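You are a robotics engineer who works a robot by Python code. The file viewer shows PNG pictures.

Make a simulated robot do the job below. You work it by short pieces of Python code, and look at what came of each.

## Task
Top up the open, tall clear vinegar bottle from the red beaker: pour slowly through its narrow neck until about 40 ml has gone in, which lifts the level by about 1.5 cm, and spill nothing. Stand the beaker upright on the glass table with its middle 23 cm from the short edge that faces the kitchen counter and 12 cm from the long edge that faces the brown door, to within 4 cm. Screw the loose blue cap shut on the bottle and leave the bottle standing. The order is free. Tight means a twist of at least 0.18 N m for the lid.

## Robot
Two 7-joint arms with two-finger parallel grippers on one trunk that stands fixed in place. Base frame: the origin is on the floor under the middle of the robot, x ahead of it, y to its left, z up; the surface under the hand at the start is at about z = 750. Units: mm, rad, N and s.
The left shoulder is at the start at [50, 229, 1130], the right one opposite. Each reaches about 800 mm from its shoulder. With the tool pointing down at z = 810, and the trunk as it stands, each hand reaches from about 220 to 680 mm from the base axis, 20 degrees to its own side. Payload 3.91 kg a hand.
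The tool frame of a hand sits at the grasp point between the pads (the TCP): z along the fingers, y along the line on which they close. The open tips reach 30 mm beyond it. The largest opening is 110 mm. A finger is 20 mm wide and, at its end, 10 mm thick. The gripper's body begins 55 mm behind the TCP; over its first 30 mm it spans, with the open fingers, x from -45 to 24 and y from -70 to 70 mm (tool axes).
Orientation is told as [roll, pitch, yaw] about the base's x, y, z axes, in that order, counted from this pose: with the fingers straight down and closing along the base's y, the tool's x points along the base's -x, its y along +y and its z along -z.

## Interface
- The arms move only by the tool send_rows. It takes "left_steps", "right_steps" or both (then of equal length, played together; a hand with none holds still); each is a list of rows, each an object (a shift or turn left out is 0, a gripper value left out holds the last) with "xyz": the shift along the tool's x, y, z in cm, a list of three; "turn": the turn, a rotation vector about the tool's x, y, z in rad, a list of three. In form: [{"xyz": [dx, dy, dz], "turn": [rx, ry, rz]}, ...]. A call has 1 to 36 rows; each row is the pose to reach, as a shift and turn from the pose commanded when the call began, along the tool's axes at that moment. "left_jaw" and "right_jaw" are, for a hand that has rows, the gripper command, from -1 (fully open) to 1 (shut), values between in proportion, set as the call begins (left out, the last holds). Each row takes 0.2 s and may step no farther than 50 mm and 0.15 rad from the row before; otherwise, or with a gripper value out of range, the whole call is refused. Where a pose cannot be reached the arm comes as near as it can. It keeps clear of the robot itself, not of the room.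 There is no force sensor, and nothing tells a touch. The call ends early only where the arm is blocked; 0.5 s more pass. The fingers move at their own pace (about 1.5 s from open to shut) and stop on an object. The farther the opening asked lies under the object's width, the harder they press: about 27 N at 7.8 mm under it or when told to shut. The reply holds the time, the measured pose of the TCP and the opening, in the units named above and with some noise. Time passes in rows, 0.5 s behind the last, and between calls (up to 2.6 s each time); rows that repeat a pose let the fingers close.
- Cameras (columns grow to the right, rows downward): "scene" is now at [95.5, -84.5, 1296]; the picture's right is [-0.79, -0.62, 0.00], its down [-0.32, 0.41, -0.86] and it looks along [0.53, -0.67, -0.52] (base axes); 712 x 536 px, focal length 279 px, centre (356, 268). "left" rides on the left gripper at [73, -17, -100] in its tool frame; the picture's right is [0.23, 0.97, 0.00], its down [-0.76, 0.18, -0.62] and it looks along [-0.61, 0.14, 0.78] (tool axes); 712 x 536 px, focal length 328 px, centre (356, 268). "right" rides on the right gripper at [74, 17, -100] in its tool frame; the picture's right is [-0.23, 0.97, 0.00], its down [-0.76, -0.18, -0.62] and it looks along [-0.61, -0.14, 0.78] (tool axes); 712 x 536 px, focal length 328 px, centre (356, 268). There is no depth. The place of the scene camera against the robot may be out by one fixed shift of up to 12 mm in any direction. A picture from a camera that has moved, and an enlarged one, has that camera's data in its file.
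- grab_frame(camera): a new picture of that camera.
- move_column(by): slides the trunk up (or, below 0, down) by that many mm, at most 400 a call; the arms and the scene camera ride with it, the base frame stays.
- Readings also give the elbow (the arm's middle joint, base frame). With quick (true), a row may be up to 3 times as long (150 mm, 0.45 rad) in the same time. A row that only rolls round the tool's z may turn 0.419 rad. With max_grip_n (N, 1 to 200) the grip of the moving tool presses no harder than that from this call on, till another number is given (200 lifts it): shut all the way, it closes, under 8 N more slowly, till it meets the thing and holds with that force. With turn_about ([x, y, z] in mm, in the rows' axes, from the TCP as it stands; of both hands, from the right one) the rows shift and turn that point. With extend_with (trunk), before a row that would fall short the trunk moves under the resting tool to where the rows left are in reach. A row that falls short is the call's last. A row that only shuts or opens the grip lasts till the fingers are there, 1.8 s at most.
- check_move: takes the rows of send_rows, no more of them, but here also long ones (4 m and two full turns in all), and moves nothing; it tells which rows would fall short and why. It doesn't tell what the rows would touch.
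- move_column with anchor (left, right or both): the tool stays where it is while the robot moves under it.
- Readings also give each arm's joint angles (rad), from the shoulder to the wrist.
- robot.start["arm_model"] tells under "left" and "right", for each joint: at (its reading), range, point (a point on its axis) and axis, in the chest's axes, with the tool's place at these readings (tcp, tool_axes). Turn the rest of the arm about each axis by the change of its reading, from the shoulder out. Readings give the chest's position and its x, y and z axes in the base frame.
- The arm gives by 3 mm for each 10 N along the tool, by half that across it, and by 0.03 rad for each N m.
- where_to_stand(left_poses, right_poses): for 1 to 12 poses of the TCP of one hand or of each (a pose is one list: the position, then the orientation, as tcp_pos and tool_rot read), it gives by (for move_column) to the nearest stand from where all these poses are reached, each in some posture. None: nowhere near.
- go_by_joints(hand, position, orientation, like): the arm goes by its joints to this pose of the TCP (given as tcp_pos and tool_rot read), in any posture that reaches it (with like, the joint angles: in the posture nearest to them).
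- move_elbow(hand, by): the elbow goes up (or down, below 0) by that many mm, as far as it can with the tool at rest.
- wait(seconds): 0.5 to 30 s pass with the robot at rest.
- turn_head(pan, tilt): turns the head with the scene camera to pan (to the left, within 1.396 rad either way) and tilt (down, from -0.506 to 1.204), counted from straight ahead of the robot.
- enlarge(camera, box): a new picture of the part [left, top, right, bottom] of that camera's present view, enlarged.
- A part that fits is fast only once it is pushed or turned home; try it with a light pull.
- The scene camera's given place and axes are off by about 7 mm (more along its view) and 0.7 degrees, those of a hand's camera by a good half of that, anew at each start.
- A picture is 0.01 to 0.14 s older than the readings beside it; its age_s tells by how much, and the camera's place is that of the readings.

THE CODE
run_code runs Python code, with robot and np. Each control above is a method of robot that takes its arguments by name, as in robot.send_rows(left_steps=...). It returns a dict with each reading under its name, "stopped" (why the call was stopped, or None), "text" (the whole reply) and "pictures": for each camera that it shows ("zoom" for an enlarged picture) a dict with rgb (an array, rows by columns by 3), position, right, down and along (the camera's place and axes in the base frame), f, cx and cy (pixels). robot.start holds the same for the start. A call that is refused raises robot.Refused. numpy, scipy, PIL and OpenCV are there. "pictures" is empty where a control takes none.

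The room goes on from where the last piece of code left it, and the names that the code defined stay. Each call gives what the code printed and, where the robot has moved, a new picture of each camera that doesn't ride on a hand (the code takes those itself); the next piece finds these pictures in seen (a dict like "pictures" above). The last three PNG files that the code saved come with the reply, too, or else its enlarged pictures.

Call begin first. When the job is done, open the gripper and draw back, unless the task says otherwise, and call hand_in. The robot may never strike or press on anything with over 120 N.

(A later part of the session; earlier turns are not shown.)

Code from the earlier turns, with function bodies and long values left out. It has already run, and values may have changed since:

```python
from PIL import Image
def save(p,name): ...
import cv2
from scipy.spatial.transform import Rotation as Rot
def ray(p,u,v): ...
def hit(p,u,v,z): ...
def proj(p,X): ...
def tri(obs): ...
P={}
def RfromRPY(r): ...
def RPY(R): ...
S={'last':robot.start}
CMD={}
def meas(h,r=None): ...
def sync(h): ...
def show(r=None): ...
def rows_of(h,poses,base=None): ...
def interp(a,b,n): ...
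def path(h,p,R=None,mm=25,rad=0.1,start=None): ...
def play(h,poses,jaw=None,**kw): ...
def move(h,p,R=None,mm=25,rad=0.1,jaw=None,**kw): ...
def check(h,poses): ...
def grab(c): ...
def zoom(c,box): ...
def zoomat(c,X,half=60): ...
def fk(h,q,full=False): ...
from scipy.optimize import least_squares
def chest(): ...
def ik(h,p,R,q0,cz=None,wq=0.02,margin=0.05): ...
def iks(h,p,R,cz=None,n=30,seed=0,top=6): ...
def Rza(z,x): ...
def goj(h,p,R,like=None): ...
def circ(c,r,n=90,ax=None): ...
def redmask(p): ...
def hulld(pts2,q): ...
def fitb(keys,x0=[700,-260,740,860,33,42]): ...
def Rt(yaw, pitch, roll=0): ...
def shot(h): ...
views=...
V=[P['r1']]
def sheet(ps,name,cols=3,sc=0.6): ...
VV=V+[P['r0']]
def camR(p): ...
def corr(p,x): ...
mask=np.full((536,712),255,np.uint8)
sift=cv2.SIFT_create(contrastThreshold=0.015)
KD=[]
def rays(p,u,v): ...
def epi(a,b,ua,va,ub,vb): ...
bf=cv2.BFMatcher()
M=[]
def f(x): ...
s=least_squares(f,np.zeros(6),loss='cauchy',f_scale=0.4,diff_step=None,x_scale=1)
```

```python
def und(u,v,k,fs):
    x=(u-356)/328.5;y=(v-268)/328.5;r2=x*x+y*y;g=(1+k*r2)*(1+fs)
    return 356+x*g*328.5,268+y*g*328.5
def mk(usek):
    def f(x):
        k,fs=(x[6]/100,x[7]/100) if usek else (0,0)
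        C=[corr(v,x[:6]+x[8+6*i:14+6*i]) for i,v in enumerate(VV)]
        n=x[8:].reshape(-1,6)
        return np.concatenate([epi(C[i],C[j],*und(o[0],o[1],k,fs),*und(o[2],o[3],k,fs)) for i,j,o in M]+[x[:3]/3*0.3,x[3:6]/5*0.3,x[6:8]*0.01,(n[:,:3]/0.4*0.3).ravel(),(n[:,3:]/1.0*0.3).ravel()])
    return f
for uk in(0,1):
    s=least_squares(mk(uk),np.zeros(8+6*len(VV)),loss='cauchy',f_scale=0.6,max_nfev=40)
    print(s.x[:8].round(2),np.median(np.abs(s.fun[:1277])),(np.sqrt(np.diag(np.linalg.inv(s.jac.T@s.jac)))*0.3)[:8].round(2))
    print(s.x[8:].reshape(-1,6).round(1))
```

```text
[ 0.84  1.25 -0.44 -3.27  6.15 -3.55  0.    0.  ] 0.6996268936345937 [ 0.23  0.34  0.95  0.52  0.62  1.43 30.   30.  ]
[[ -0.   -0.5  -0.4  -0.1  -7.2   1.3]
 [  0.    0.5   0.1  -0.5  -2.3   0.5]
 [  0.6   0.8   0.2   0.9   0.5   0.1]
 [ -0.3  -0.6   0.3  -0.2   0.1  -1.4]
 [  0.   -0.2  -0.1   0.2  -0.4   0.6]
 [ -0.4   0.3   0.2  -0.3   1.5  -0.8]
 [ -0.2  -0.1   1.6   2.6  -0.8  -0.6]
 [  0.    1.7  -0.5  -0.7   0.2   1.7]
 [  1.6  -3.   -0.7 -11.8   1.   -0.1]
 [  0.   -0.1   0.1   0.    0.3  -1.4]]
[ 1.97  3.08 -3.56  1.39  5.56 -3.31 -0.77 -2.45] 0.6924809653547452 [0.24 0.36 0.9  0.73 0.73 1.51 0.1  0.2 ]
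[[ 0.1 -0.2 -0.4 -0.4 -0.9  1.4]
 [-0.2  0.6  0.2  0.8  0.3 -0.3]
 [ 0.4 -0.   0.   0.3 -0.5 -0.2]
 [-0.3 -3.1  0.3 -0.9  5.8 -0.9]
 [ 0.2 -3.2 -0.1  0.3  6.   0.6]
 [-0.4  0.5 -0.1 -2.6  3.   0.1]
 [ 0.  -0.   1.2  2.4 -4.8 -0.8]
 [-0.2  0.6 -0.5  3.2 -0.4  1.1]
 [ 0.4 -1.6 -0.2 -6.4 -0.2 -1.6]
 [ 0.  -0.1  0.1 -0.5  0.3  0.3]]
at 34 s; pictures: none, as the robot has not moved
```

```python
from scipy import ndimage as ndi
def ridge(v):
    g=v['rgb'].astype(float).mean(2)
    s=1.0
    gxx=ndi.gaussian_filter(g,s,order=(0,2));gyy=ndi.gaussian_filter(g,s,order=(2,0));gxy=ndi.gaussian_filter(g,s,order=(1,1))
    gx=ndi.gaussian_filter(g,s,order=(0,1));gy=ndi.gaussian_filter(g,s,order=(1,0))
    l1=(gxx+gyy)/2+np.sqrt(((gxx-gyy)/2)**2+gxy**2);th=0.5*np.arctan2(2*gxy,gxx-gyy);nx,ny=np.cos(th),np.sin(th)
    t=-(gx*nx+gy*ny)/(l1+1e-9)
    bright=ndi.minimum_filter(ndi.median_filter(g,7),9)>140
    m=(l1>3)&(np.abs(t*nx)<0.5)&(np.abs(t*ny)<0.5)&bright&(mask>0)
    yy,xx=np.nonzero(m);return xx+0.5+(t*nx)[m],yy+0.5+(t*ny)[m],nx[m],ny[m]
RG=[ridge(v) for v in VV]
img=np.full((900,900,3),255,np.uint8)
cols=[(255,0,0),(0,160,0),(0,0,255),(200,160,0),(200,0,200),(0,180,180),(0,0,0),(120,120,120),(255,120,0),(100,0,200)]
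for v,r,c in zip(VV,RG,cols):
    d=rays(v,r[0],r[1]);X=v['position']+d*(-v['position'][2]/d[:,2])[:,None]
    a=((X[:,0]+500)/4).astype(int);b=((1800-X[:,1])/4).astype(int);ok=(a>=0)&(a<900)&(b>=0)&(b<900)
    img[b[ok],a[ok]]=c
Image.fromarray(img).save('a.png')
```

```text
at 34 s; pictures: a.png
```

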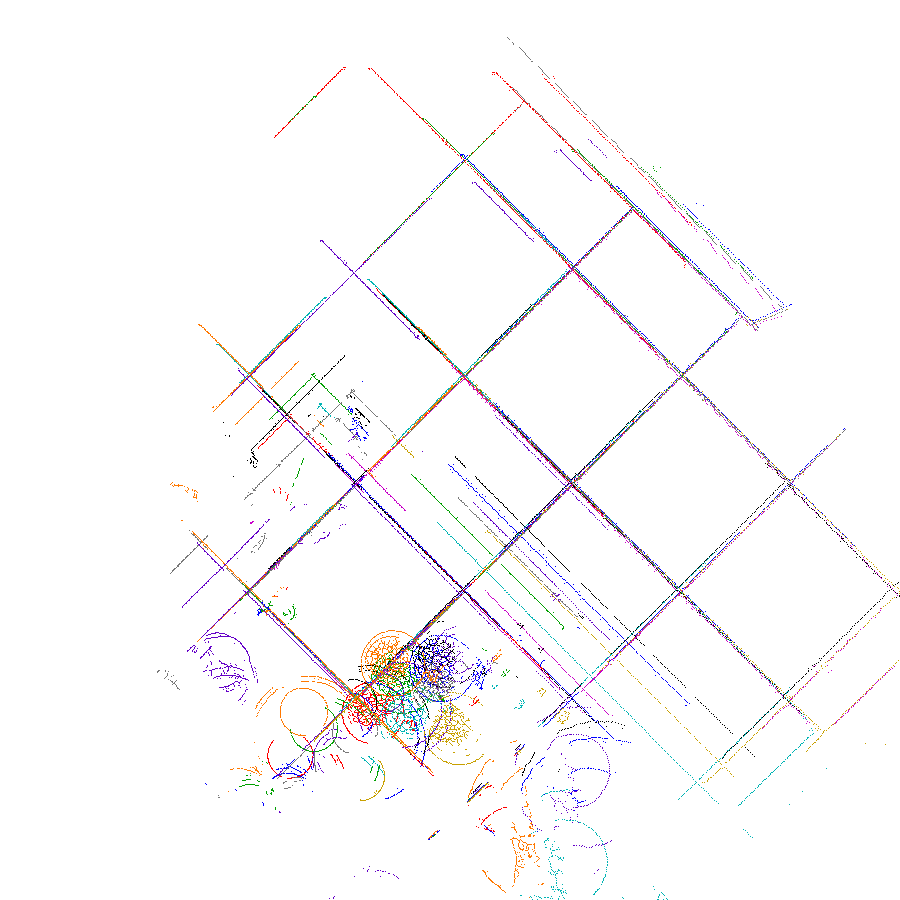

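```python
def gridres(v,r,g):
    d=rays(v,r[0],r[1]);o=np.array(v['position']);t=(-o[2]/d[:,2]);X=o+d*t[:,None]
    e1=np.array([np.cos(g[2]/1000),np.sin(g[2]/1000),0]);e2=np.array([-e1[1],e1[0],0]);O=np.array([g[0],g[1],0])
    out=[]
    for e,f_ in((e1,e2),(e2,e1)):
        k=np.round((X-O)@e/g[3]);Q=O+np.outer(k*g[3],e)
        n=np.cross(Q-o,f_);n/=np.linalg.norm(n,axis=1)[:,None]
        out.append((n*d).sum(1)*328.5/(d@np.array(v['along'])))
    out=np.array(out);return out[np.abs(out).argmin(0),np.arange(out.shape[1])],X
g0=np.array([1356,292,-785.,608])
RG2=[]
for v,r in zip(VV,RG):
    e,X=gridres(v,r,g0);ok=(np.abs(e)<4)&((X[:,0]-X[:,1])<3200)&((X[:,0]+X[:,1])<2700)&(np.hypot(X[:,0]-1080,X[:,1]+1000)>350)&(X[:,1]>-1300)
    idx=np.nonzero(ok)[0];idx=np.random.default_rng(0).permutation(idx)[:300]
    RG2.append((r[0][idx],r[1][idx]))
def subcontour(score,thr,near,rad):
    # subpixel level-set points of score near a pixel
    pts=[]
    a=score-thr
    yy,xx=np.nonzero(a[:,:-1]*a[:,1:]<0);t=a[yy,xx]/(a[yy,xx]-a[yy,xx+1]);pts.append(np.c_[xx+t+.5,yy+.5])
    yy,xx=np.nonzero(a[:-1]*a[1:]<0);t=a[yy,xx]/(a[yy,xx]-a[yy+1,xx]);pts.append(np.c_[xx+.5,yy+t+.5])
    pts=np.vstack(pts);return pts[np.linalg.norm(pts-near,axis=1)<rad]
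BK=[];CP=[]
for i,v in enumerate(VV):
    im=v['rgb'].astype(float)
    c=proj(v,[711,-270,874]);pts=subcontour(im[...,1],95,c,80)
    top=proj(v,circ([711,-270,874],42.5));full=proj(v,np.vstack([circ([711,-270,874],42.5),circ([711,-270,740],35)]))
    ok=(np.abs(hulld(top,pts))<5)&(np.abs(hulld(full,pts)-hulld(top,pts))<0.3)
    pts=pts[ok];ii=pts.astype(int);red=ndi.maximum_filter(im[...,0]-im[...,1],3)
    pts=pts[(mask[ii[:,1],ii[:,0]]>0)&(red[ii[:,1],ii[:,0]]>30)]
    BK.append(pts[::2])
    c=proj(v,[611,-496,742])
    if 15<c[0]<697 and 15<c[1]<520 and mask[int(c[1])-12:int(c[1])+12,int(c[0])-12:int(c[0])+12].min()>0:
        CP.append(subcontour(im[...,2]-im[...,0],30,c,22))
    else: CP.append(np.zeros((0,2)))
print([len(b) for b in BK],[len(b) for b in CP],[len(r[0]) for r in RG2])
def f(x,parts=False):
    g=x[6:10];b=x[10:14];c=x[14:19];n=x[19:].reshape(-1,6);A=[];B=[];C=[]
    for i,v in enumerate(VV):
        w=corr(v,x[:6]+n[i])
        A.append(gridres(w,RG2[i],g)[0])
        if len(BK[i]):B.append(hulld(proj(w,circ(b[:3],b[3],60)),BK[i]))
        if len(CP[i]):C.append(hulld(proj(w,np.vstack([circ(c[:3],c[3],40),circ(c[:3]-[0,0,c[4]],c[3],40)])),CP[i]))
    A,B,C=map(np.concatenate,(A,B,C))
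    if parts:return A,B,C
    return np.concatenate([A,B,C,x[:3]/3,x[3:6]/5,(n[:,:3]/0.4).ravel(),(n[:,3:]/1.0).ravel()])
x0=np.r_[np.zeros(6),g0,711,-270,874,42.5,611,-496,750,15,15,np.zeros(6*len(VV))]
def jac(fn,h=0.05):
    def J(x):
        f0=fn(x);return np.stack([(fn(x+h*e)-f0)/h for e in np.eye(len(x))],1)
    return J
s=least_squares(f,x0,jac=jac(f),loss='soft_l1',f_scale=0.5,max_nfev=25)
print(s.x[:19].round(2));print([np.median(np.abs(a)).round(2) for a in f(s.x,True)]);print(s.x[19:].reshape(-1,6).round(1))
```

```text
[105, 56, 0, 84, 68, 75, 39, 58, 49, 44] [0, 94, 86, 0, 0, 0, 82, 85, 88, 54] [300, 300, 300, 300, 300, 300, 300, 300, 300, 300]
[ 1.07000e+00 -4.00000e-01  7.96000e+00 -2.97000e+00  4.09000e+00
 -5.20000e-01  1.34755e+03  2.87210e+02 -7.85310e+02  6.02800e+02
  7.08070e+02 -2.71190e+02  8.81050e+02  4.05100e+01  6.00950e+02
 -4.86850e+02  7.67850e+02  1.50000e+01  5.72000e+00]
[np.float64(0.07), np.float64(0.15), np.float64(0.15)]
[[-0.4 -0.  -1.4 -0.3 -1.9  0.7]
 [ 0.2 -0.  -0.1 -0.5 -0.7 -1.3]
 [-0.   1.   0.1  1.4  1.5  0.1]
 [ 0.4 -0.3 -0.   0.3  1.3  0.1]
 [-0.4 -0.  -0.1 -0.8  0.   0. ]
 [ 0.   1.2  0.1  0.9  1.4 -0.5]
 [-0.3 -0.4  0.3  0.2 -0.9  0.1]
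 [-0.3 -0.3  0.1  0.2 -0.3  0.7]
 [ 1.5  0.6  0.  -1.1 -0.3 -0.4]
 [ 0.4 -0.  -0.1 -0.1  1.3 -0. ]]
at 34 s; pictures: none, as the robot has not moved
```

```python
XC={'right':s.x[:6].copy(),'left':np.zeros(6),'scene':np.zeros(6)};GR=s.x[6:10].copy();BK0=s.x[10:14].copy();CP0=s.x[14:19].copy()
NV=s.x[19:].reshape(-1,6)
W=[corr(v,XC['right']+NV[i]) for i,v in enumerate(VV)]
def grab(c):
    p=corr(robot.grab_frame(camera=c)['pictures'][c],XC[c]);return p
def zoom(c,box): return corr(robot.enlarge(camera=c,box=[int(round(b)) for b in box])['pictures']['zoom'],XC[c])
def draw(p,curves,name=None,col=(0,255,0),img=None):
    im=np.ascontiguousarray(p['rgb'].astype(np.uint8)).copy() if img is None else img
    for c in curves:
        uv=proj(p,np.atleast_2d(c))-0.5
        for a in uv:
            if np.all(np.abs(a)<5000): cv2.circle(im,(int(round(a[0])),int(round(a[1]))),0 if len(uv)>1 else 2,col,-1)
    if name:Image.fromarray(im).save(name)
    return im
ok=move('right',[470,-340,1120],Rt(-40,40,0));S['last']=robot.wait(seconds=0.5);show()
P['t0']=grab('right');save(P['t0'],'a.png')
P['t1']=zoomat('right',[470,-357,970],50);save(P['t1'],'b.png')
P['t2']=zoomat('right',[640,-135,750],50);save(P['t2'],'c.png')
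```

```text
t 37.4 stopped None chest [0.0, 0.1, 1132.4]
  left [416.7, -6.3, 1265.4] [0.001, 0.001, 0.002] open 109.9 q [2.21, 0.084, -1.424, 1.094, -1.051, 2.004, -1.963] elb [300.2, 235.0, 1321.0]
  right [470.3, -339.7, 1120.3] [0.002, 0.872, 2.448] open 110.0 q [1.719, 1.086, -1.346, 2.14, -2.225, 1.904, 1.508] elb [208.6, -496.8, 1163.4]
at 37 s; pictures: scene, a.png, b.png, c.png
```

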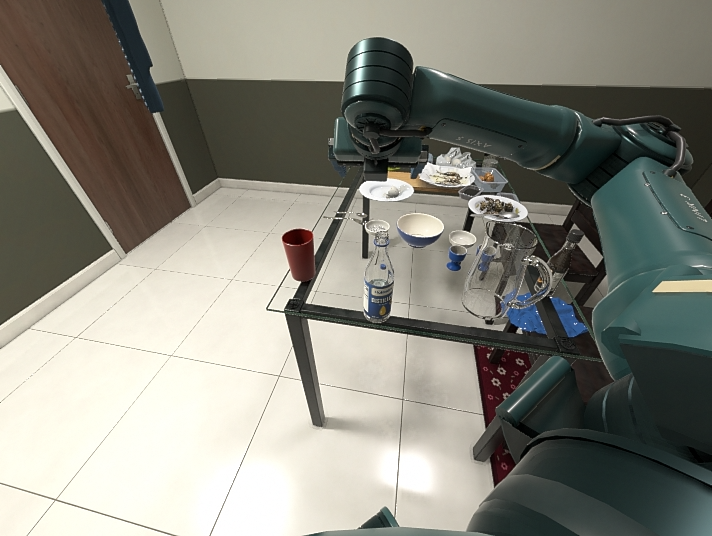

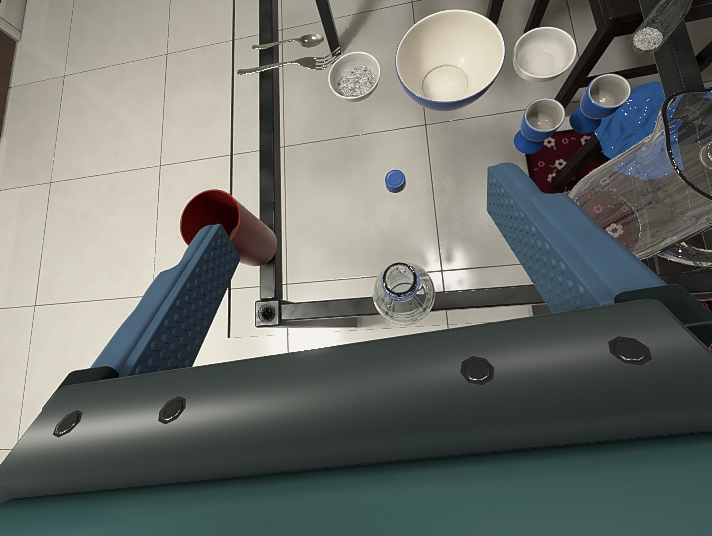

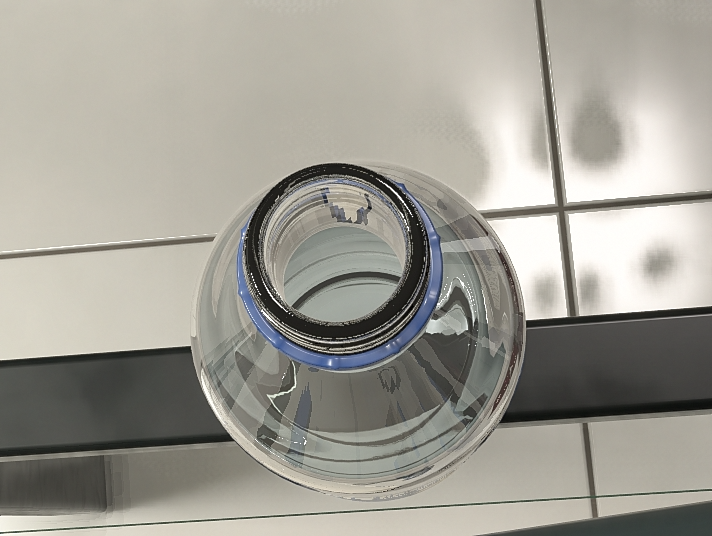

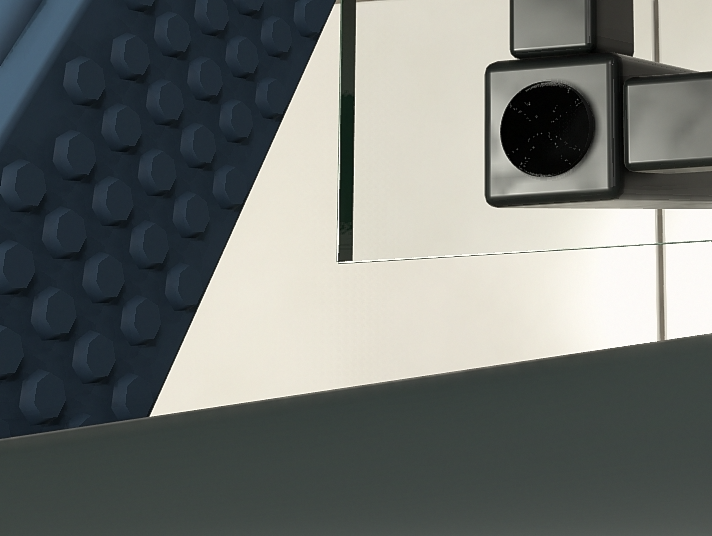

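```python
rzc=corr(P['rz'],XC['right']+NV[9]);r1zc=corr(P['r1z'],XC['right']+NV[0])
print('corner',tri([(P['t2'],338,263),(r1zc,119.5,438)]),hit(P['t2'],338,263,750))
print('disc',tri([(P['t2'],547.5,129),(r1zc,273,452),(rzc,501,257)]))
print('mouth',tri([(P['t1'],335.5,252),(rzc,348.5,227)]))
CORNER=hit(P['t2'],338,263,750)
a=hit(P['t0'],233.5,5,750);b=hit(P['t1'],700,492.5,750)
print(a,b,np.degrees(np.arctan2(*(a-CORNER)[1::-1])),np.degrees(np.arctan2(*(b-CORNER)[1::-1])))
pa=path('right',[470,-220,1060],Rt(-45,20,0));check('right',pa)
pa=path('right',[560,-250,1060],Rt(-35,30,40));check('right',pa)
```

```text
corner (array([ 642.227235  , -136.31673805,  758.62143696]), [0.1, 0.1]) [ 645.88708985 -132.59339303  750.        ]
disc (array([ 625.27659029, -201.77105436,  742.7940288 ]), [1.5, 0.3, 1.3])
mouth (array([ 472.40956522, -355.97434561,  979.14320665]), [0.3, 0.3])
[1092.14969908 -580.33161822  750.        ] [ 388.69248135 -388.80631951  750.        ] -45.0945709294395 -135.10955462146254
every row is in reach
every row is in reach
at 37 s; pictures: scene
```

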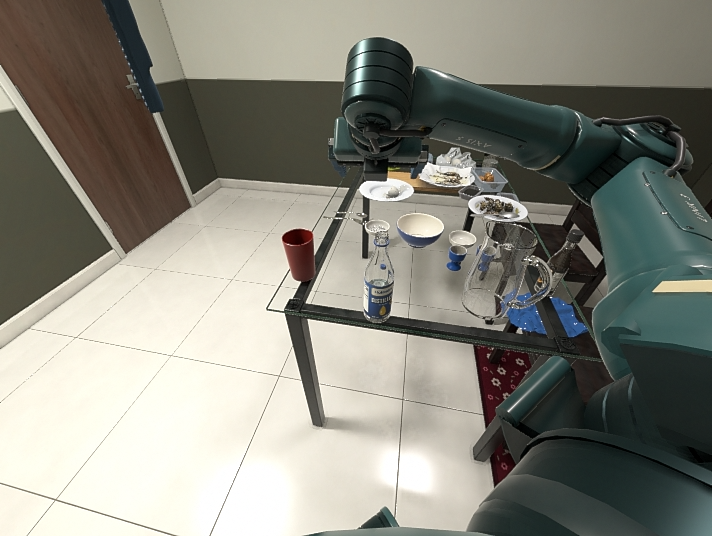

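```python
TARGET=CORNER+230*np.array([.7071,-.7071,0])+120*np.array([-.7071,-.7071,0]);print(TARGET)
for cz in(900,1000,1100):
    for yaw in(-75,-60):
        for pit in(0,20):
            print('L',cz,yaw,pit,end=': ');o=iks('left',[472,-356,850],Rt(yaw,pit),cz=cz,n=12,top=1)
for cz in(900,1000,1100):
    for yaw in(-15,0):
        for pit in(0,20):
            print('R',cz,yaw,pit,end=': ');o=iks('right',[708,-271,830],Rt(yaw,pit),cz=cz,n=12,top=1)
```

```text
[ 723.66808985 -380.07839303  750.        ]
L 900 -75 0: 0.06 [1.33, -0.32, -1.42, 1.03, 1.06, -0.07, -2.94] elbow [331. 113. 835.] wrist [ 423. -172.  850.]
L 900 -75 20: 0.05 [1.61, -0.35, -1.57, 0.98, -1.58, 0.36, 0.05] elbow [334. 104. 911.] wrist [ 426. -183.  915.]
L 900 -60 0: 0.05 [1.3, -0.35, -1.43, 1.14, -0.1, -0.42, -1.82] elbow [325. 104. 826.] wrist [ 377. -191.  850.]
L 900 -60 20: none
L 1000 -75 0: 0.05 [1.19, -0.35, -1.58, 0.89, 0.84, 0.13, -2.77] elbow [314. 104. 894.] wrist [ 423. -172.  850.]
L 1000 -75 20: none
L 1000 -60 0: none
L 1000 -60 20: none
L 1100 -75 0: none
L 1100 -75 20: none
L 1100 -60 0: none
L 1100 -60 20: none
R 900 -15 0: 0.51 [0.73, 0.18, -0.23, 1.47, -0.46, -0.74, -2.49] elbow [ 268. -279.  684.] wrist [ 524. -222.  830.]
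R 900 -15 20: 0.23 [2.02, 0.54, -2.33, 1.44, -2.54, 0.83, 1.82] elbow [ 301. -377. 1007.] wrist [ 536. -225.  895.]
R 900 0 0: 1.02 [1.07, 0.75, -1.03, 1.49, -0.18, -0.63, -1.82] elbow [ 264. -428.  794.] wrist [ 518. -271.  830.]
R 900 0 20: 0.22 [1.97, 0.7, -2.21, 1.46, -2.64, 0.57, 1.63] elbow [ 282. -417.  984.] wrist [ 529. -271.  895.]
R 1000 -15 0: 0.96 [0.89, 0.56, -1.0, 1.33, -0.57, -0.87, -1.58] elbow [ 268. -379.  838.] wrist [ 524. -222.  830.]
R 1000 -15 20: 0.06 [1.88, 0.44, -2.5, 1.38, 0.4, -0.81, -0.97] elbow [ 327. -349. 1073.] wrist [ 536. -225.  895.]
R 1000 0 0: 1.13 [1.05, 0.73, -1.29, 1.36, -0.58, -0.62, -1.3] elbow [ 264. -422.  884.] wrist [ 518. -271.  830.]
R 1000 0 20: 0.77 [0.98, 0.68, -0.95, 1.4, 0.24, -0.71, -2.23] elbow [ 265. -411.  869.] wrist [ 529. -271.  895.]
R 1100 -15 0: 0.91 [0.97, 0.5, -1.41, 1.06, -0.7, -0.91, -1.1] elbow [ 284. -361.  944.] wrist [ 524. -222.  830.]
R 1100 -15 20: 0.88 [0.83, 0.48, -0.92, 1.19, -0.23, -0.82, -1.87] elbow [ 267. -357.  918.] wrist [ 536. -225.  895.]
R 1100 0 0: 0.79 [1.15, 0.61, -1.78, 1.09, -0.82, -0.76, -0.72] elbow [ 291. -389.  988.] wrist [ 518. -271.  830.]
R 1100 0 20: 0.99 [1.17, 0.68, -1.57, 1.22, -0.11, -0.54, -1.48] elbow [ 283. -408. 1000.] wrist [ 529. -271.  895.]
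at 37 s; pictures: none, as the robot has not moved
```

```python
MOUTH=np.array([472.4,-356,979.])
# beaker liquid level from first view
pts=np.array([[304,232],[385,154.5],[330,176],[440,176],[322,284],[463,222]],float)
def f(x):
    return hulld(proj(r1zc,circ([BK0[0],BK0[1],x[0]],x[1],180)),pts)
s=least_squares(f,[790,33.],jac=jac(f));print('liquid',s.x,s.fun)
pts=np.array([[231.5,192],[355,68],[477,190],[354,316]],float)
print(hulld(proj(r1zc,circ(BK0[:3],BK0[3],180)),pts))
print('left observer')
for cz in(1130,1000):
    o=iks('left',[430,-150,940],Rt(-76,-5),cz=cz,n=25,top=3)
print('left pre');o=iks('left',[430,0,1050],Rt(-60,10),cz=1130,n=25,top=4)
print('right pour')
for cz in(1130,1030):
  for tl in(0,-75):
    R=Rot.from_rotvec([np.radians(tl),0,0]).as_matrix()@Rt(0,15)
    print(cz,tl);o=iks('right',[472,-420,1005],R,cz=cz,n=20,top=3)
```

```text
liquid [783.86800755  33.34744777] [ 0.7616146  -0.66631629  0.08127459 -0.36741661  0.42608354 -0.21601166]
[1.75907431 1.21576632 0.79677289 4.9823674 ]
left observer
0.75 [1.13, 0.35, -1.71, 1.67, -1.77, -0.33, -0.24] elbow [ 319.  317. 1001.] wrist [384.  34. 923.]
0.58 [0.49, 0.18, -0.91, 1.67, -1.46, 0.4, -1.11] elbow [206. 269. 864.] wrist [384.  34. 923.]
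0.52 [0.85, 0.34, -1.37, 1.67, 0.23, 0.11, -2.48] elbow [277. 314. 936.] wrist [384.  34. 923.]
0.64 [1.47, 0.39, -1.7, 1.87, -1.06, -0.28, -0.65] elbow [343. 328. 967.] wrist [384.  34. 923.]
0.64 [1.25, 0.39, -1.47, 1.87, -0.46, -0.13, -1.41] elbow [330. 329. 909.] wrist [384.  34. 923.]
0.64 [1.52, 0.38, -1.76, 1.87, -1.1, -0.33, -0.57] elbow [345. 326. 981.] wrist [384.  34. 923.]
left pre
0.26 [0.38, 0.18, -0.36, 2.25, -2.25, 1.15, -0.23] elbow [181. 278. 853.] wrist [ 336.  162. 1083.]
0.26 [0.32, -0.02, -0.24, 2.26, -2.3, 1.31, -0.38] elbow [166. 218. 842.] wrist [ 336.  162. 1083.]
0.26 [0.81, 0.72, -0.9, 2.26, -2.33, 0.62, 0.34] elbow [234. 421. 970.] wrist [ 336.  162. 1083.]
0.26 [0.92, 0.78, -1.03, 2.26, -2.39, 0.55, 0.48] elbow [242. 434. 997.] wrist [ 336.  162. 1083.]
right pour
1130 0
0.32 [0.37, 1.79, -0.79, 2.19, -0.34, -0.51, -1.11] elbow [  43. -534. 1186.] wrist [ 288. -420. 1054.]
0.32 [-0.77, 1.29, 0.62, 2.19, 0.28, -0.5, -2.05] elbow [   9. -530. 1064.] wrist [ 288. -420. 1054.]
0.32 [0.03, 0.4, 0.55, 2.19, -2.41, 1.09, -0.18] elbow [  77. -360.  849.] wrist [ 288. -420. 1054.]
1130 -75
0.27 [0.27, 1.6, -0.73, 2.25, -0.44, -0.98, -2.49] elbow [  65. -539. 1131.] wrist [ 288. -372. 1018.]
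0.27 [1.25, 1.59, -1.69, 2.25, -0.44, -0.97, -2.52] elbow [  62. -539. 1123.] wrist [ 288. -372. 1018.]
0.11 [0.1, 0.02, 0.56, 2.25, -2.75, 0.89, -1.63] elbow [  98. -245.  823.] wrist [ 288. -372. 1018.]
1030 0
0.29 [0.08, 0.87, 0.48, 2.22, -2.31, 1.12, 0.26] elbow [  84. -473.  840.] wrist [ 288. -420. 1054.]
0.29 [-0.66, 1.32, 0.88, 2.22, 0.8, -0.71, -2.41] elbow [  22. -533.  973.] wrist [ 288. -420. 1054.]
0.29 [-0.01, 0.98, 0.49, 2.22, -2.3, 1.03, 0.35] elbow [  66. -491.  865.] wrist [ 288. -420. 1054.]
1030 -75
0.19 [0.25, 1.85, -0.44, 2.33, -0.08, -0.92, -2.54] elbow [  49. -529. 1109.] wrist [ 288. -373. 1018.]
0.18 [1.04, 1.68, -1.12, 2.33, 0.0, -0.91, -2.82] elbow [  40. -539. 1046.] wrist [ 288. -373. 1018.]
0.16 [-0.17, 1.14, 0.34, 2.33, 0.18, -0.95, 2.84] elbow [  48. -513.  904.] wrist [ 288. -373. 1018.]
at 37 s; pictures: none, as the robot has not moved
```

```python
try:
    goj('left',np.array([420,-40,1020.]),Rt(-70,0),like=[1.13,0.45,-1.5,1.9,-1.77,-0.1,-0.24])
except robot.Refused as e: print('refused',e)
show()
L=[]
v=grab('left');L.append(v);save(v,'a.png')
```

```text
code20:3: UserWarning: Gimbal lock detected. Setting third angle to zero since it is not possible to uniquely determine all angles.
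  goj('left',np.array([420,-40,1020.]),Rt(-70,0),like=[1.13,0.45,-1.5,1.9,-1.77,-0.1,-0.24])
t 41.0 stopped None chest [1.3, 0.8, 1137.4]
  left [419.0, -40.6, 1019.2] [-3.108, 1.567, -1.191] open 109.9 q [1.522, 0.709, -1.936, 2.094, -1.232, -0.382, -0.546] elb [295.0, 417.5, 1117.9]
  right [470.3, -340.0, 1119.6] [0.002, 0.872, 2.448] open 110.0 q [1.71, 1.091, -1.353, 2.147, -2.232, 1.897, 1.515] elb [206.0, -496.4, 1165.4]
at 41 s; pictures: scene, a.png
```

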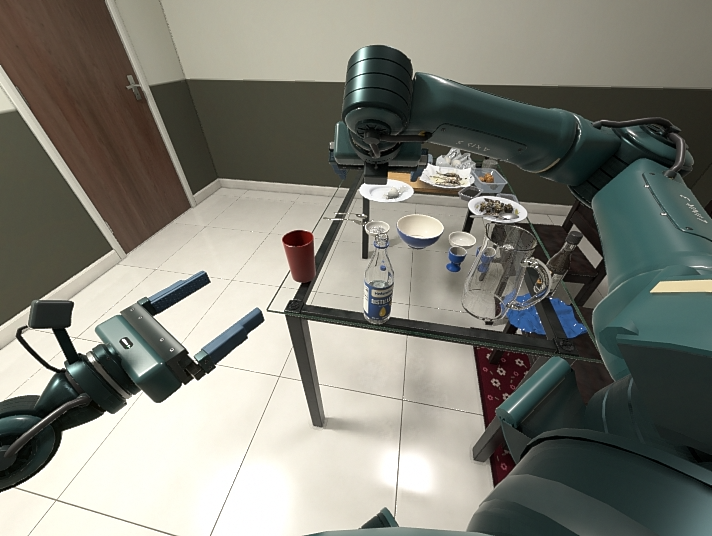

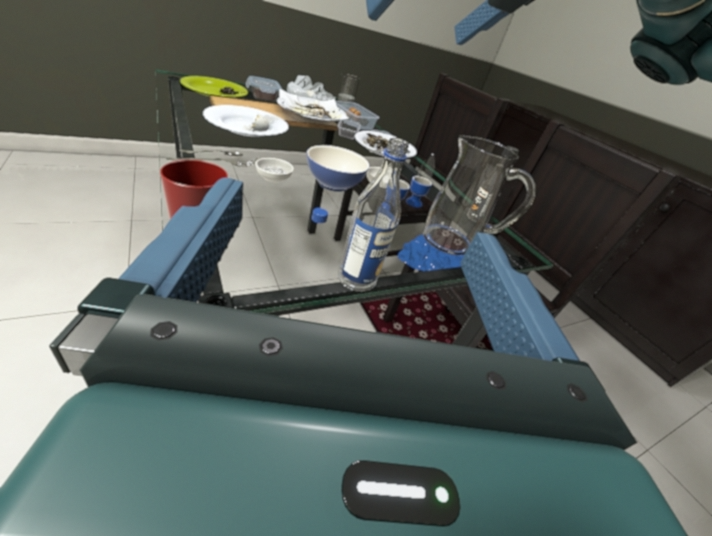

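```python
import warnings;warnings.filterwarnings('ignore')
lviews=[([480,-60,1000],(-45,20,0)),([520,-80,1030],(-30,35,-30)),([540,-120,1000],(-70,20,25)),([450,-130,1000],(-55,10,-25)),([560,-150,990],(-90,5,10))]
st=CMD['left'];allp=[]
for p,o in lviews:
    pa=path('left',p,Rt(*o),start=st,mm=1000,rad=3);st=pa[-1];allp+=pa
r=check('left',allp)
if 'every row' in r['text']:
    for p,o in lviews:
        ok=move('left',p,Rt(*o));S['last']=robot.wait(seconds=0.5);L.append(grab('left'))
        print(ok,S['last']['left_joint angles'])
        if not ok:break
    sheet(L,'a.png')
    P['lb']=zoomat('left',[472,-356,875],125);save(P['lb'],'b.png')
```

```text
every row is in reach
True [1.991, 0.302, -2.258, 2.051, -0.068, -0.731, -0.963]
True [2.135, 0.113, -2.157, 1.815, 0.82, -0.709, -0.86]
True [1.67, 0.304, -1.925, 1.515, -0.504, 0.054, -1.398]
True [1.466, 0.349, -1.798, 1.963, -0.164, -0.67, -1.033]
True [1.14, 0.094, -1.18, 0.976, -0.695, 0.787, -1.623]
at 55 s; pictures: scene, a.png, b.png
```

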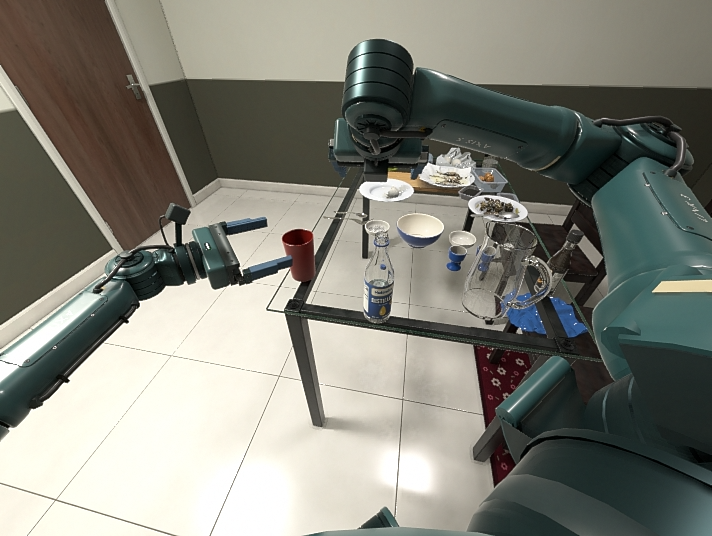

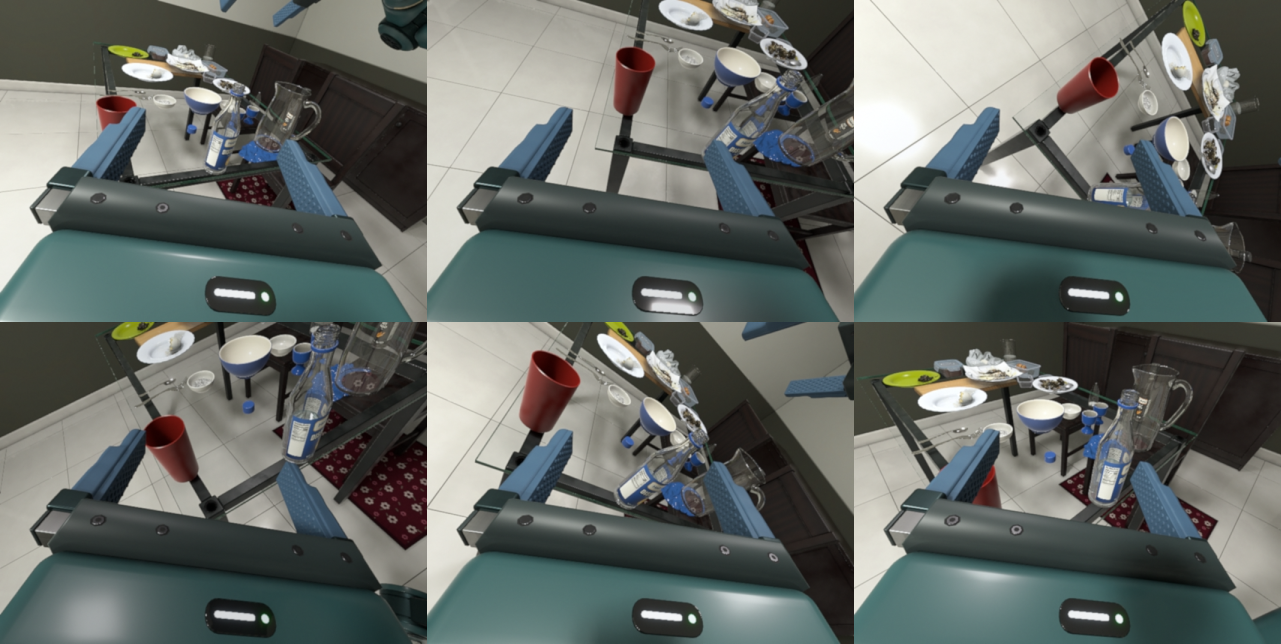

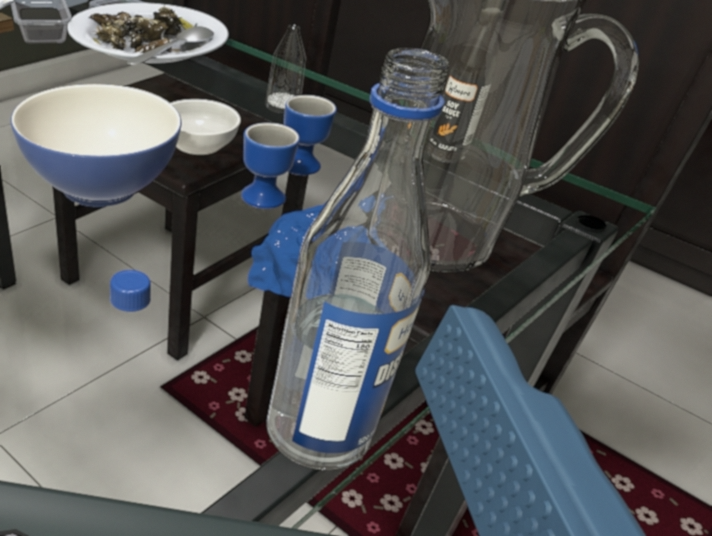

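```python
maskR=mask.copy()
maskL=np.full((536,712),255,np.uint8)
cv2.fillPoly(maskL,[np.array([[0,460],[45,335],[85,275],[195,195],[215,172],[250,175],[248,220],[205,298],[485,345],[455,262],[472,228],[500,230],[540,275],[590,355],[712,500],[712,536],[0,536]])],0)
def ridge2(v,mk,s=1.3,thr=1.0):
    g=v['rgb'].astype(float).mean(2)
    gxx=ndi.gaussian_filter(g,s,order=(0,2));gyy=ndi.gaussian_filter(g,s,order=(2,0));gxy=ndi.gaussian_filter(g,s,order=(1,1))
    gx=ndi.gaussian_filter(g,s,order=(0,1));gy=ndi.gaussian_filter(g,s,order=(1,0))
    l1=(gxx+gyy)/2+np.sqrt(((gxx-gyy)/2)**2+gxy**2);th=0.5*np.arctan2(2*gxy,gxx-gyy);nx,ny=np.cos(th),np.sin(th)
    t=-(gx*nx+gy*ny)/(l1+1e-9)
    bright=ndi.minimum_filter(ndi.median_filter(g,7),9)>120
    m=(l1>thr)&(np.abs(t*nx)<0.5)&(np.abs(t*ny)<0.5)&bright&(mk>0)
    yy,xx=np.nonzero(m);r=(xx+0.5+(t*nx)[m],yy+0.5+(t*ny)[m])
    e,X=gridres(v,r,GR);ok=(np.abs(e)<5)&((X[:,0]-X[:,1])<3200)&((X[:,0]+X[:,1])<2700)&(X[:,1]>-1500)
    idx=np.random.default_rng(0).permutation(np.nonzero(ok)[0])[:300]
    return r[0][idx],r[1][idx]
def cone(b,n=60): return np.vstack([circ([b[0],b[1],b[2]],b[3],n),circ([b[0],b[1],b[4]],b[5],n)])
def redpts(v,mk,b,tol=6):
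    im=v['rgb'].astype(float);sc=im[...,0]-im[...,1]
    mx=ndi.maximum_filter(sc,7);mn=ndi.minimum_filter(sc,7)
    full=proj(v,cone(b));pts=subcontour(sc-(mx+mn)/2+1e-3,0,full.mean(0),200);ii=pts.astype(int)
    ok=(np.abs(hulld(full,pts))<tol)&(mx[ii[:,1],ii[:,0]]>35)&(mn[ii[:,1],ii[:,0]]<12)
    if mk is not None: ok&=mk[ii[:,1],ii[:,0]]>0
    return pts[ok][::2]
def bluepts(v,mk,c,tol=6):
    im=v['rgb'].astype(float);sc=im[...,2]-im[...,0]
    mx=ndi.maximum_filter(sc,5);mn=ndi.minimum_filter(sc,5)
    full=proj(v,cone(c));pts=subcontour(sc-(mx+mn)/2+1e-3,0,full.mean(0),200);ii=pts.astype(int)
    if len(pts)==0:return pts
    ok=(np.abs(hulld(full,pts))<tol)&(mx[ii[:,1],ii[:,0]]>45)&(mn[ii[:,1],ii[:,0]]<25)
    if mk is not None: ok&=mk[ii[:,1],ii[:,0]]>0
    return pts[ok]
b0=np.array([708,-271,881,41,750,34.]);c0=np.array([601,-487,768,15,750,15.])
SC=[P['s0'],P['s1'],P['h0']]
ALL=[('right',v,maskR) for v in VV]+[('left',v,maskL) for v in L]+[('left',P['l0'],maskL)]
OB=[]
for h,v,mk in ALL:
    w=corr(v,XC[h]);OB.append((ridge2(w,mk,*( (1.0,3) if h=='right' else (1.3,1.0))),redpts(w,mk,b0),bluepts(w,mk,c0,5)))
print([(len(o[0][0]),len(o[1]),len(o[2])) for o in OB])
def f(x,parts=False):
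    g=x[12:16];b=x[16:22];c=np.r_[x[22:26],b[4],x[25]];n=x[26:].reshape(-1,6);A=[];B=[];C=[]
    for i,(h,v,mk) in enumerate(ALL):
        w=corr(v,(x[:6] if h=='right' else x[6:12])+n[i]);o=OB[i]
        if len(o[0][0]):A.append(gridres(w,o[0],g)[0])
        if len(o[1]):B.append(hulld(proj(w,cone(b,48)),o[1]))
        if len(o[2]):C.append(hulld(proj(w,cone(c,32)),o[2]))
    A,B,C=map(np.concatenate,(A,B,C))
    if parts:return A,B,C
    return np.concatenate([A*0.5,B*0.5,C*0.5,x[:3]/3,x[3:6]/5,x[6:9]/3,x[9:12]/5,(n[:,:3]/0.4).ravel(),(n[:,3:]/1.0).ravel()])
x0=np.r_[XC['right'],np.zeros(6),GR,b0,c0[:4],np.zeros(6*len(ALL))]
s=least_squares(f,x0,jac=jac(f),loss='soft_l1',f_scale=0.3,max_nfev=14)
np.set_printoptions(suppress=True,linewidth=150)
print(s.x[:12].round(2),s.x[12:16].round(1),s.x[16:22].round(1),s.x[22:26].round(1));print([np.median(np.abs(a)).round(2) for a in f(s.x,True)]);print(s.x[26:].reshape(-1,6).round(1))
```

```text
[(300, 184, 13), (300, 85, 98), (300, 0, 92), (300, 100, 41), (300, 132, 0), (300, 128, 0), (300, 111, 90), (300, 89, 96), (300, 180, 92), (300, 59, 54), (300, 40, 66), (300, 110, 78), (300, 144, 44), (300, 101, 79), (300, 89, 82), (300, 8, 77), (300, 12, 46)]
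[ 1.44 -0.47  9.45 -3.07  4.48 -0.49 -1.1  -1.37 -9.49 -1.41 -3.55 -7.17] [1346.   285.6 -785.6  601.9] [ 708.8 -271.   880.    40.6  749.4   30.2] [ 601.7 -487.6  766.9   14.3]
[np.float64(0.11), np.float64(0.23), np.float64(0.29)]
[[-0.  -0.1 -1.  -0.5 -2.2  0.2]
 [-0.1 -0.1  0.  -0.5 -0.7 -1.1]
 [ 0.1  1.  -0.   0.9  1.3  0.1]
 [ 0.5 -0.   0.3  0.2  1.4  0.1]
 [-0.   0.3  0.  -0.1  0.3  0.1]
 [-0.7  1.1 -0.   0.1  1.3 -0.4]
 [-0.6  0.1  0.  -0.3 -1.5  0.1]
 [-0.  -0.3  0.   0.3 -0.4  1. ]
 [ 1.  -0.1 -0.1 -1.4 -0.2 -0.7]
 [ 0.2 -0.1 -0.1  0.7  0.6 -0. ]
 [ 0.  -0.3 -0.2 -0.3 -1.4 -0.2]
 [-0.1 -0.  -0.2  0.1 -0.2 -0. ]
 [ 0.1  0.5 -0.3 -0.2  1.4 -0.2]
 [-0.2 -0.2  0.2  0.8 -0.6 -0.2]
 [ 0.1 -0.  -0.2  0.1  0.6  0.4]
 [-0.1  0.4 -0.   0.2  0.5  0.6]
 [-0.   0.  -0.  -0.7 -0.8 -0.4]]
at 55 s; pictures: none, as the robot has not moved
```

```python
XC['right']=s.x[:6].copy();XC['left']=s.x[6:12].copy();GR=s.x[12:16].copy();BEAK=s.x[16:22].copy();CAP=s.x[22:26].copy();ZT=749.5
NV=s.x[26:].reshape(-1,6)
rzc=corr(P['rz'],XC['right']+NV[9]);r1zc=corr(P['r1z'],XC['right']+NV[0])
move('right',[540,-380,1160],Rt(0,15))
def column(by,anchor=None):
    c0=chest()[2]
    r=robot.move_column(by=by,**({'anchor':anchor} if anchor else {}));S['last']=r
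    if r['stopped']:print(r['text'])
    for h in('left','right'):
        if anchor not in(h,'both'): CMD[h]=(CMD[h][0]+[0,0,chest()[2]-c0],CMD[h][1])
        m=meas(h);print(h,'cmd-meas',(CMD[h][0]-m[0]).round(1))
column(-150,'both');show()
check('left',path('left',[540,-190,850],Rt(-100,-12,10),mm=1000,rad=3))
```

```text
left cmd-meas [ 0.3  0.  -0.5]
right cmd-meas [ 1.1 -0.9 -0.4]
t 60.1 stopped None chest [0.4, -0.6, 988.4]
  left [559.7, -150.0, 990.5] [-1.097, 1.376, 0.468] open 109.9 q [1.408, 0.134, -1.187, 1.077, -0.714, 0.761, -1.3] elb [357.4, 251.1, 944.6]
  right [538.9, -379.1, 1160.4] [-0.005, 1.313, 3.137] open 110.0 q [1.897, 1.25, -1.208, 1.817, -2.026, 1.089, 0.627] elb [157.7, -517.9, 1030.6]
every row is in reach
at 60 s; pictures: scene
```

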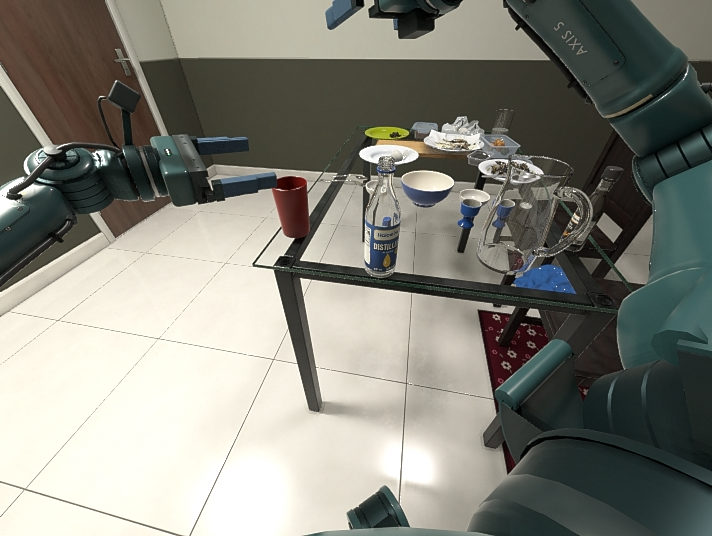

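```python
move('left',[540,-190,850],Rt(-100,-12,10));S['last']=robot.wait(seconds=0.5);show()
P['lv0']=zoomat('left',[472,-356,870],160);save(P['lv0'],'a.png')
P['lv0z']=zoomat('left',[472,-356,840],60);save(P['lv0z'],'b.png')
P['sv0']=zoomat('scene',[472,-356,865],70);save(P['sv0'],'c.png')
```

```text
t 62.3 stopped None chest [0.4, -0.6, 988.5]
  left [539.1, -189.8, 850.4] [-2.446, 1.298, -1.034] open 109.9 q [1.084, -0.199, -0.951, 0.524, -0.564, 1.175, -1.953] elb [324.5, 150.1, 855.7]
  right [539.6, -379.2, 1158.9] [-0.005, 1.313, 3.137] open 110.0 q [1.895, 1.251, -1.21, 1.819, -2.026, 1.087, 0.627] elb [157.7, -517.9, 1030.6]
at 62 s; pictures: scene, a.png, b.png, c.png
```

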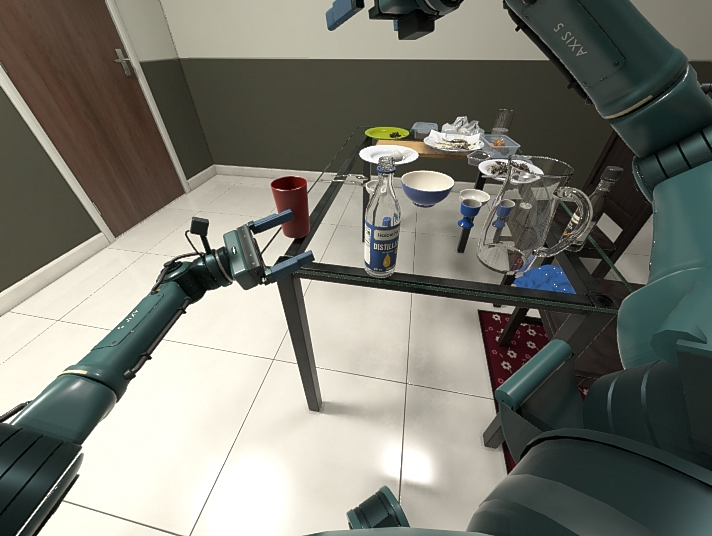

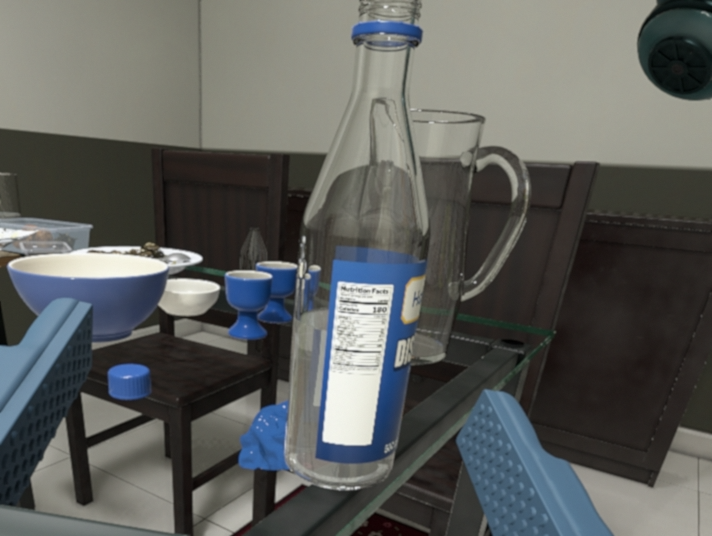

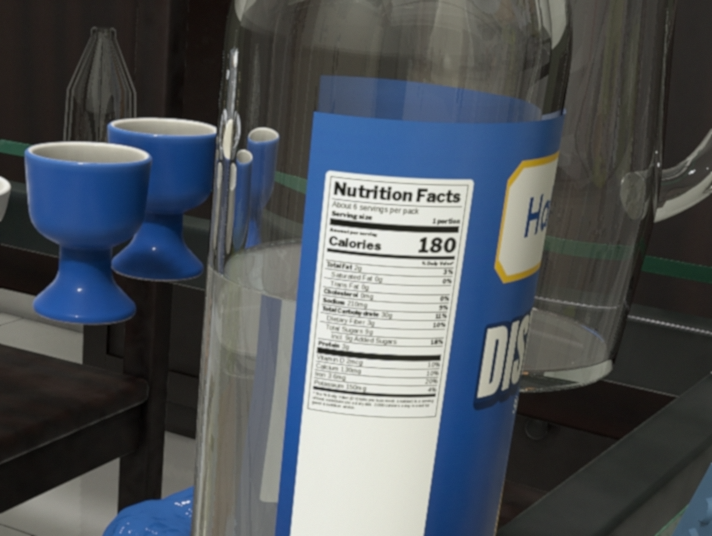

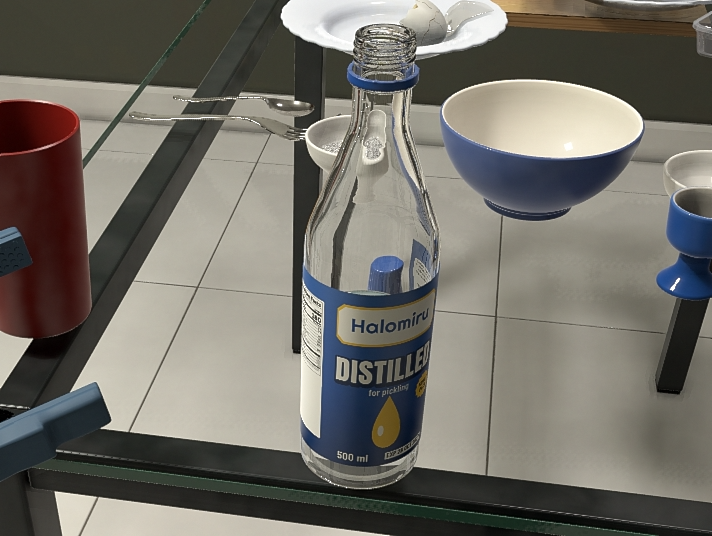

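```python
def cyl(p,u,v,c,r,far=False):
    o,d=ray(p,u,v);w=o[:2]-np.array(c[:2]);a=d[:2]@d[:2];b=w@d[:2];D=b*b-a*(w@w-r*r)
    t=(-b+(1 if far else -1)*np.sqrt(max(D,0)))/a;return o+d*t
p=P['lv0z']
print('level near',cyl(p,294,302,MOUTH,30),cyl(p,240,286,MOUTH,30),'far',cyl(p,298,244,MOUTH,29,True),'label top',cyl(p,314,112,MOUTH,31.5))
move('left',[520,-200,920],Rt(-100,-14,10));S['last']=robot.wait(seconds=0.5)
P['lm']=zoomat('left',[472,-356,970],45)
draw(P['lm'],[circ(MOUTH,13.5),circ(MOUTH,10.5)],'a.png')
draw(P['t1'],[circ(MOUTH,13.5),circ(MOUTH,10.5),circ([*MOUTH[:2],870],31.5,200)],'b.png')
draw(P['lv0z'],[circ([*MOUTH[:2],z],31.5,200) for z in(835,850,865)],'c.png')
```

```text
level near [ 491.19948616 -332.62096409  839.12456467] [ 499.26947523 -342.65716294  839.47346173] far [ 476.60490792 -384.69353149  838.14496582] label top [ 491.29345514 -330.79509268  873.15750498]
at 64 s; pictures: scene, a.png, b.png, c.png
```

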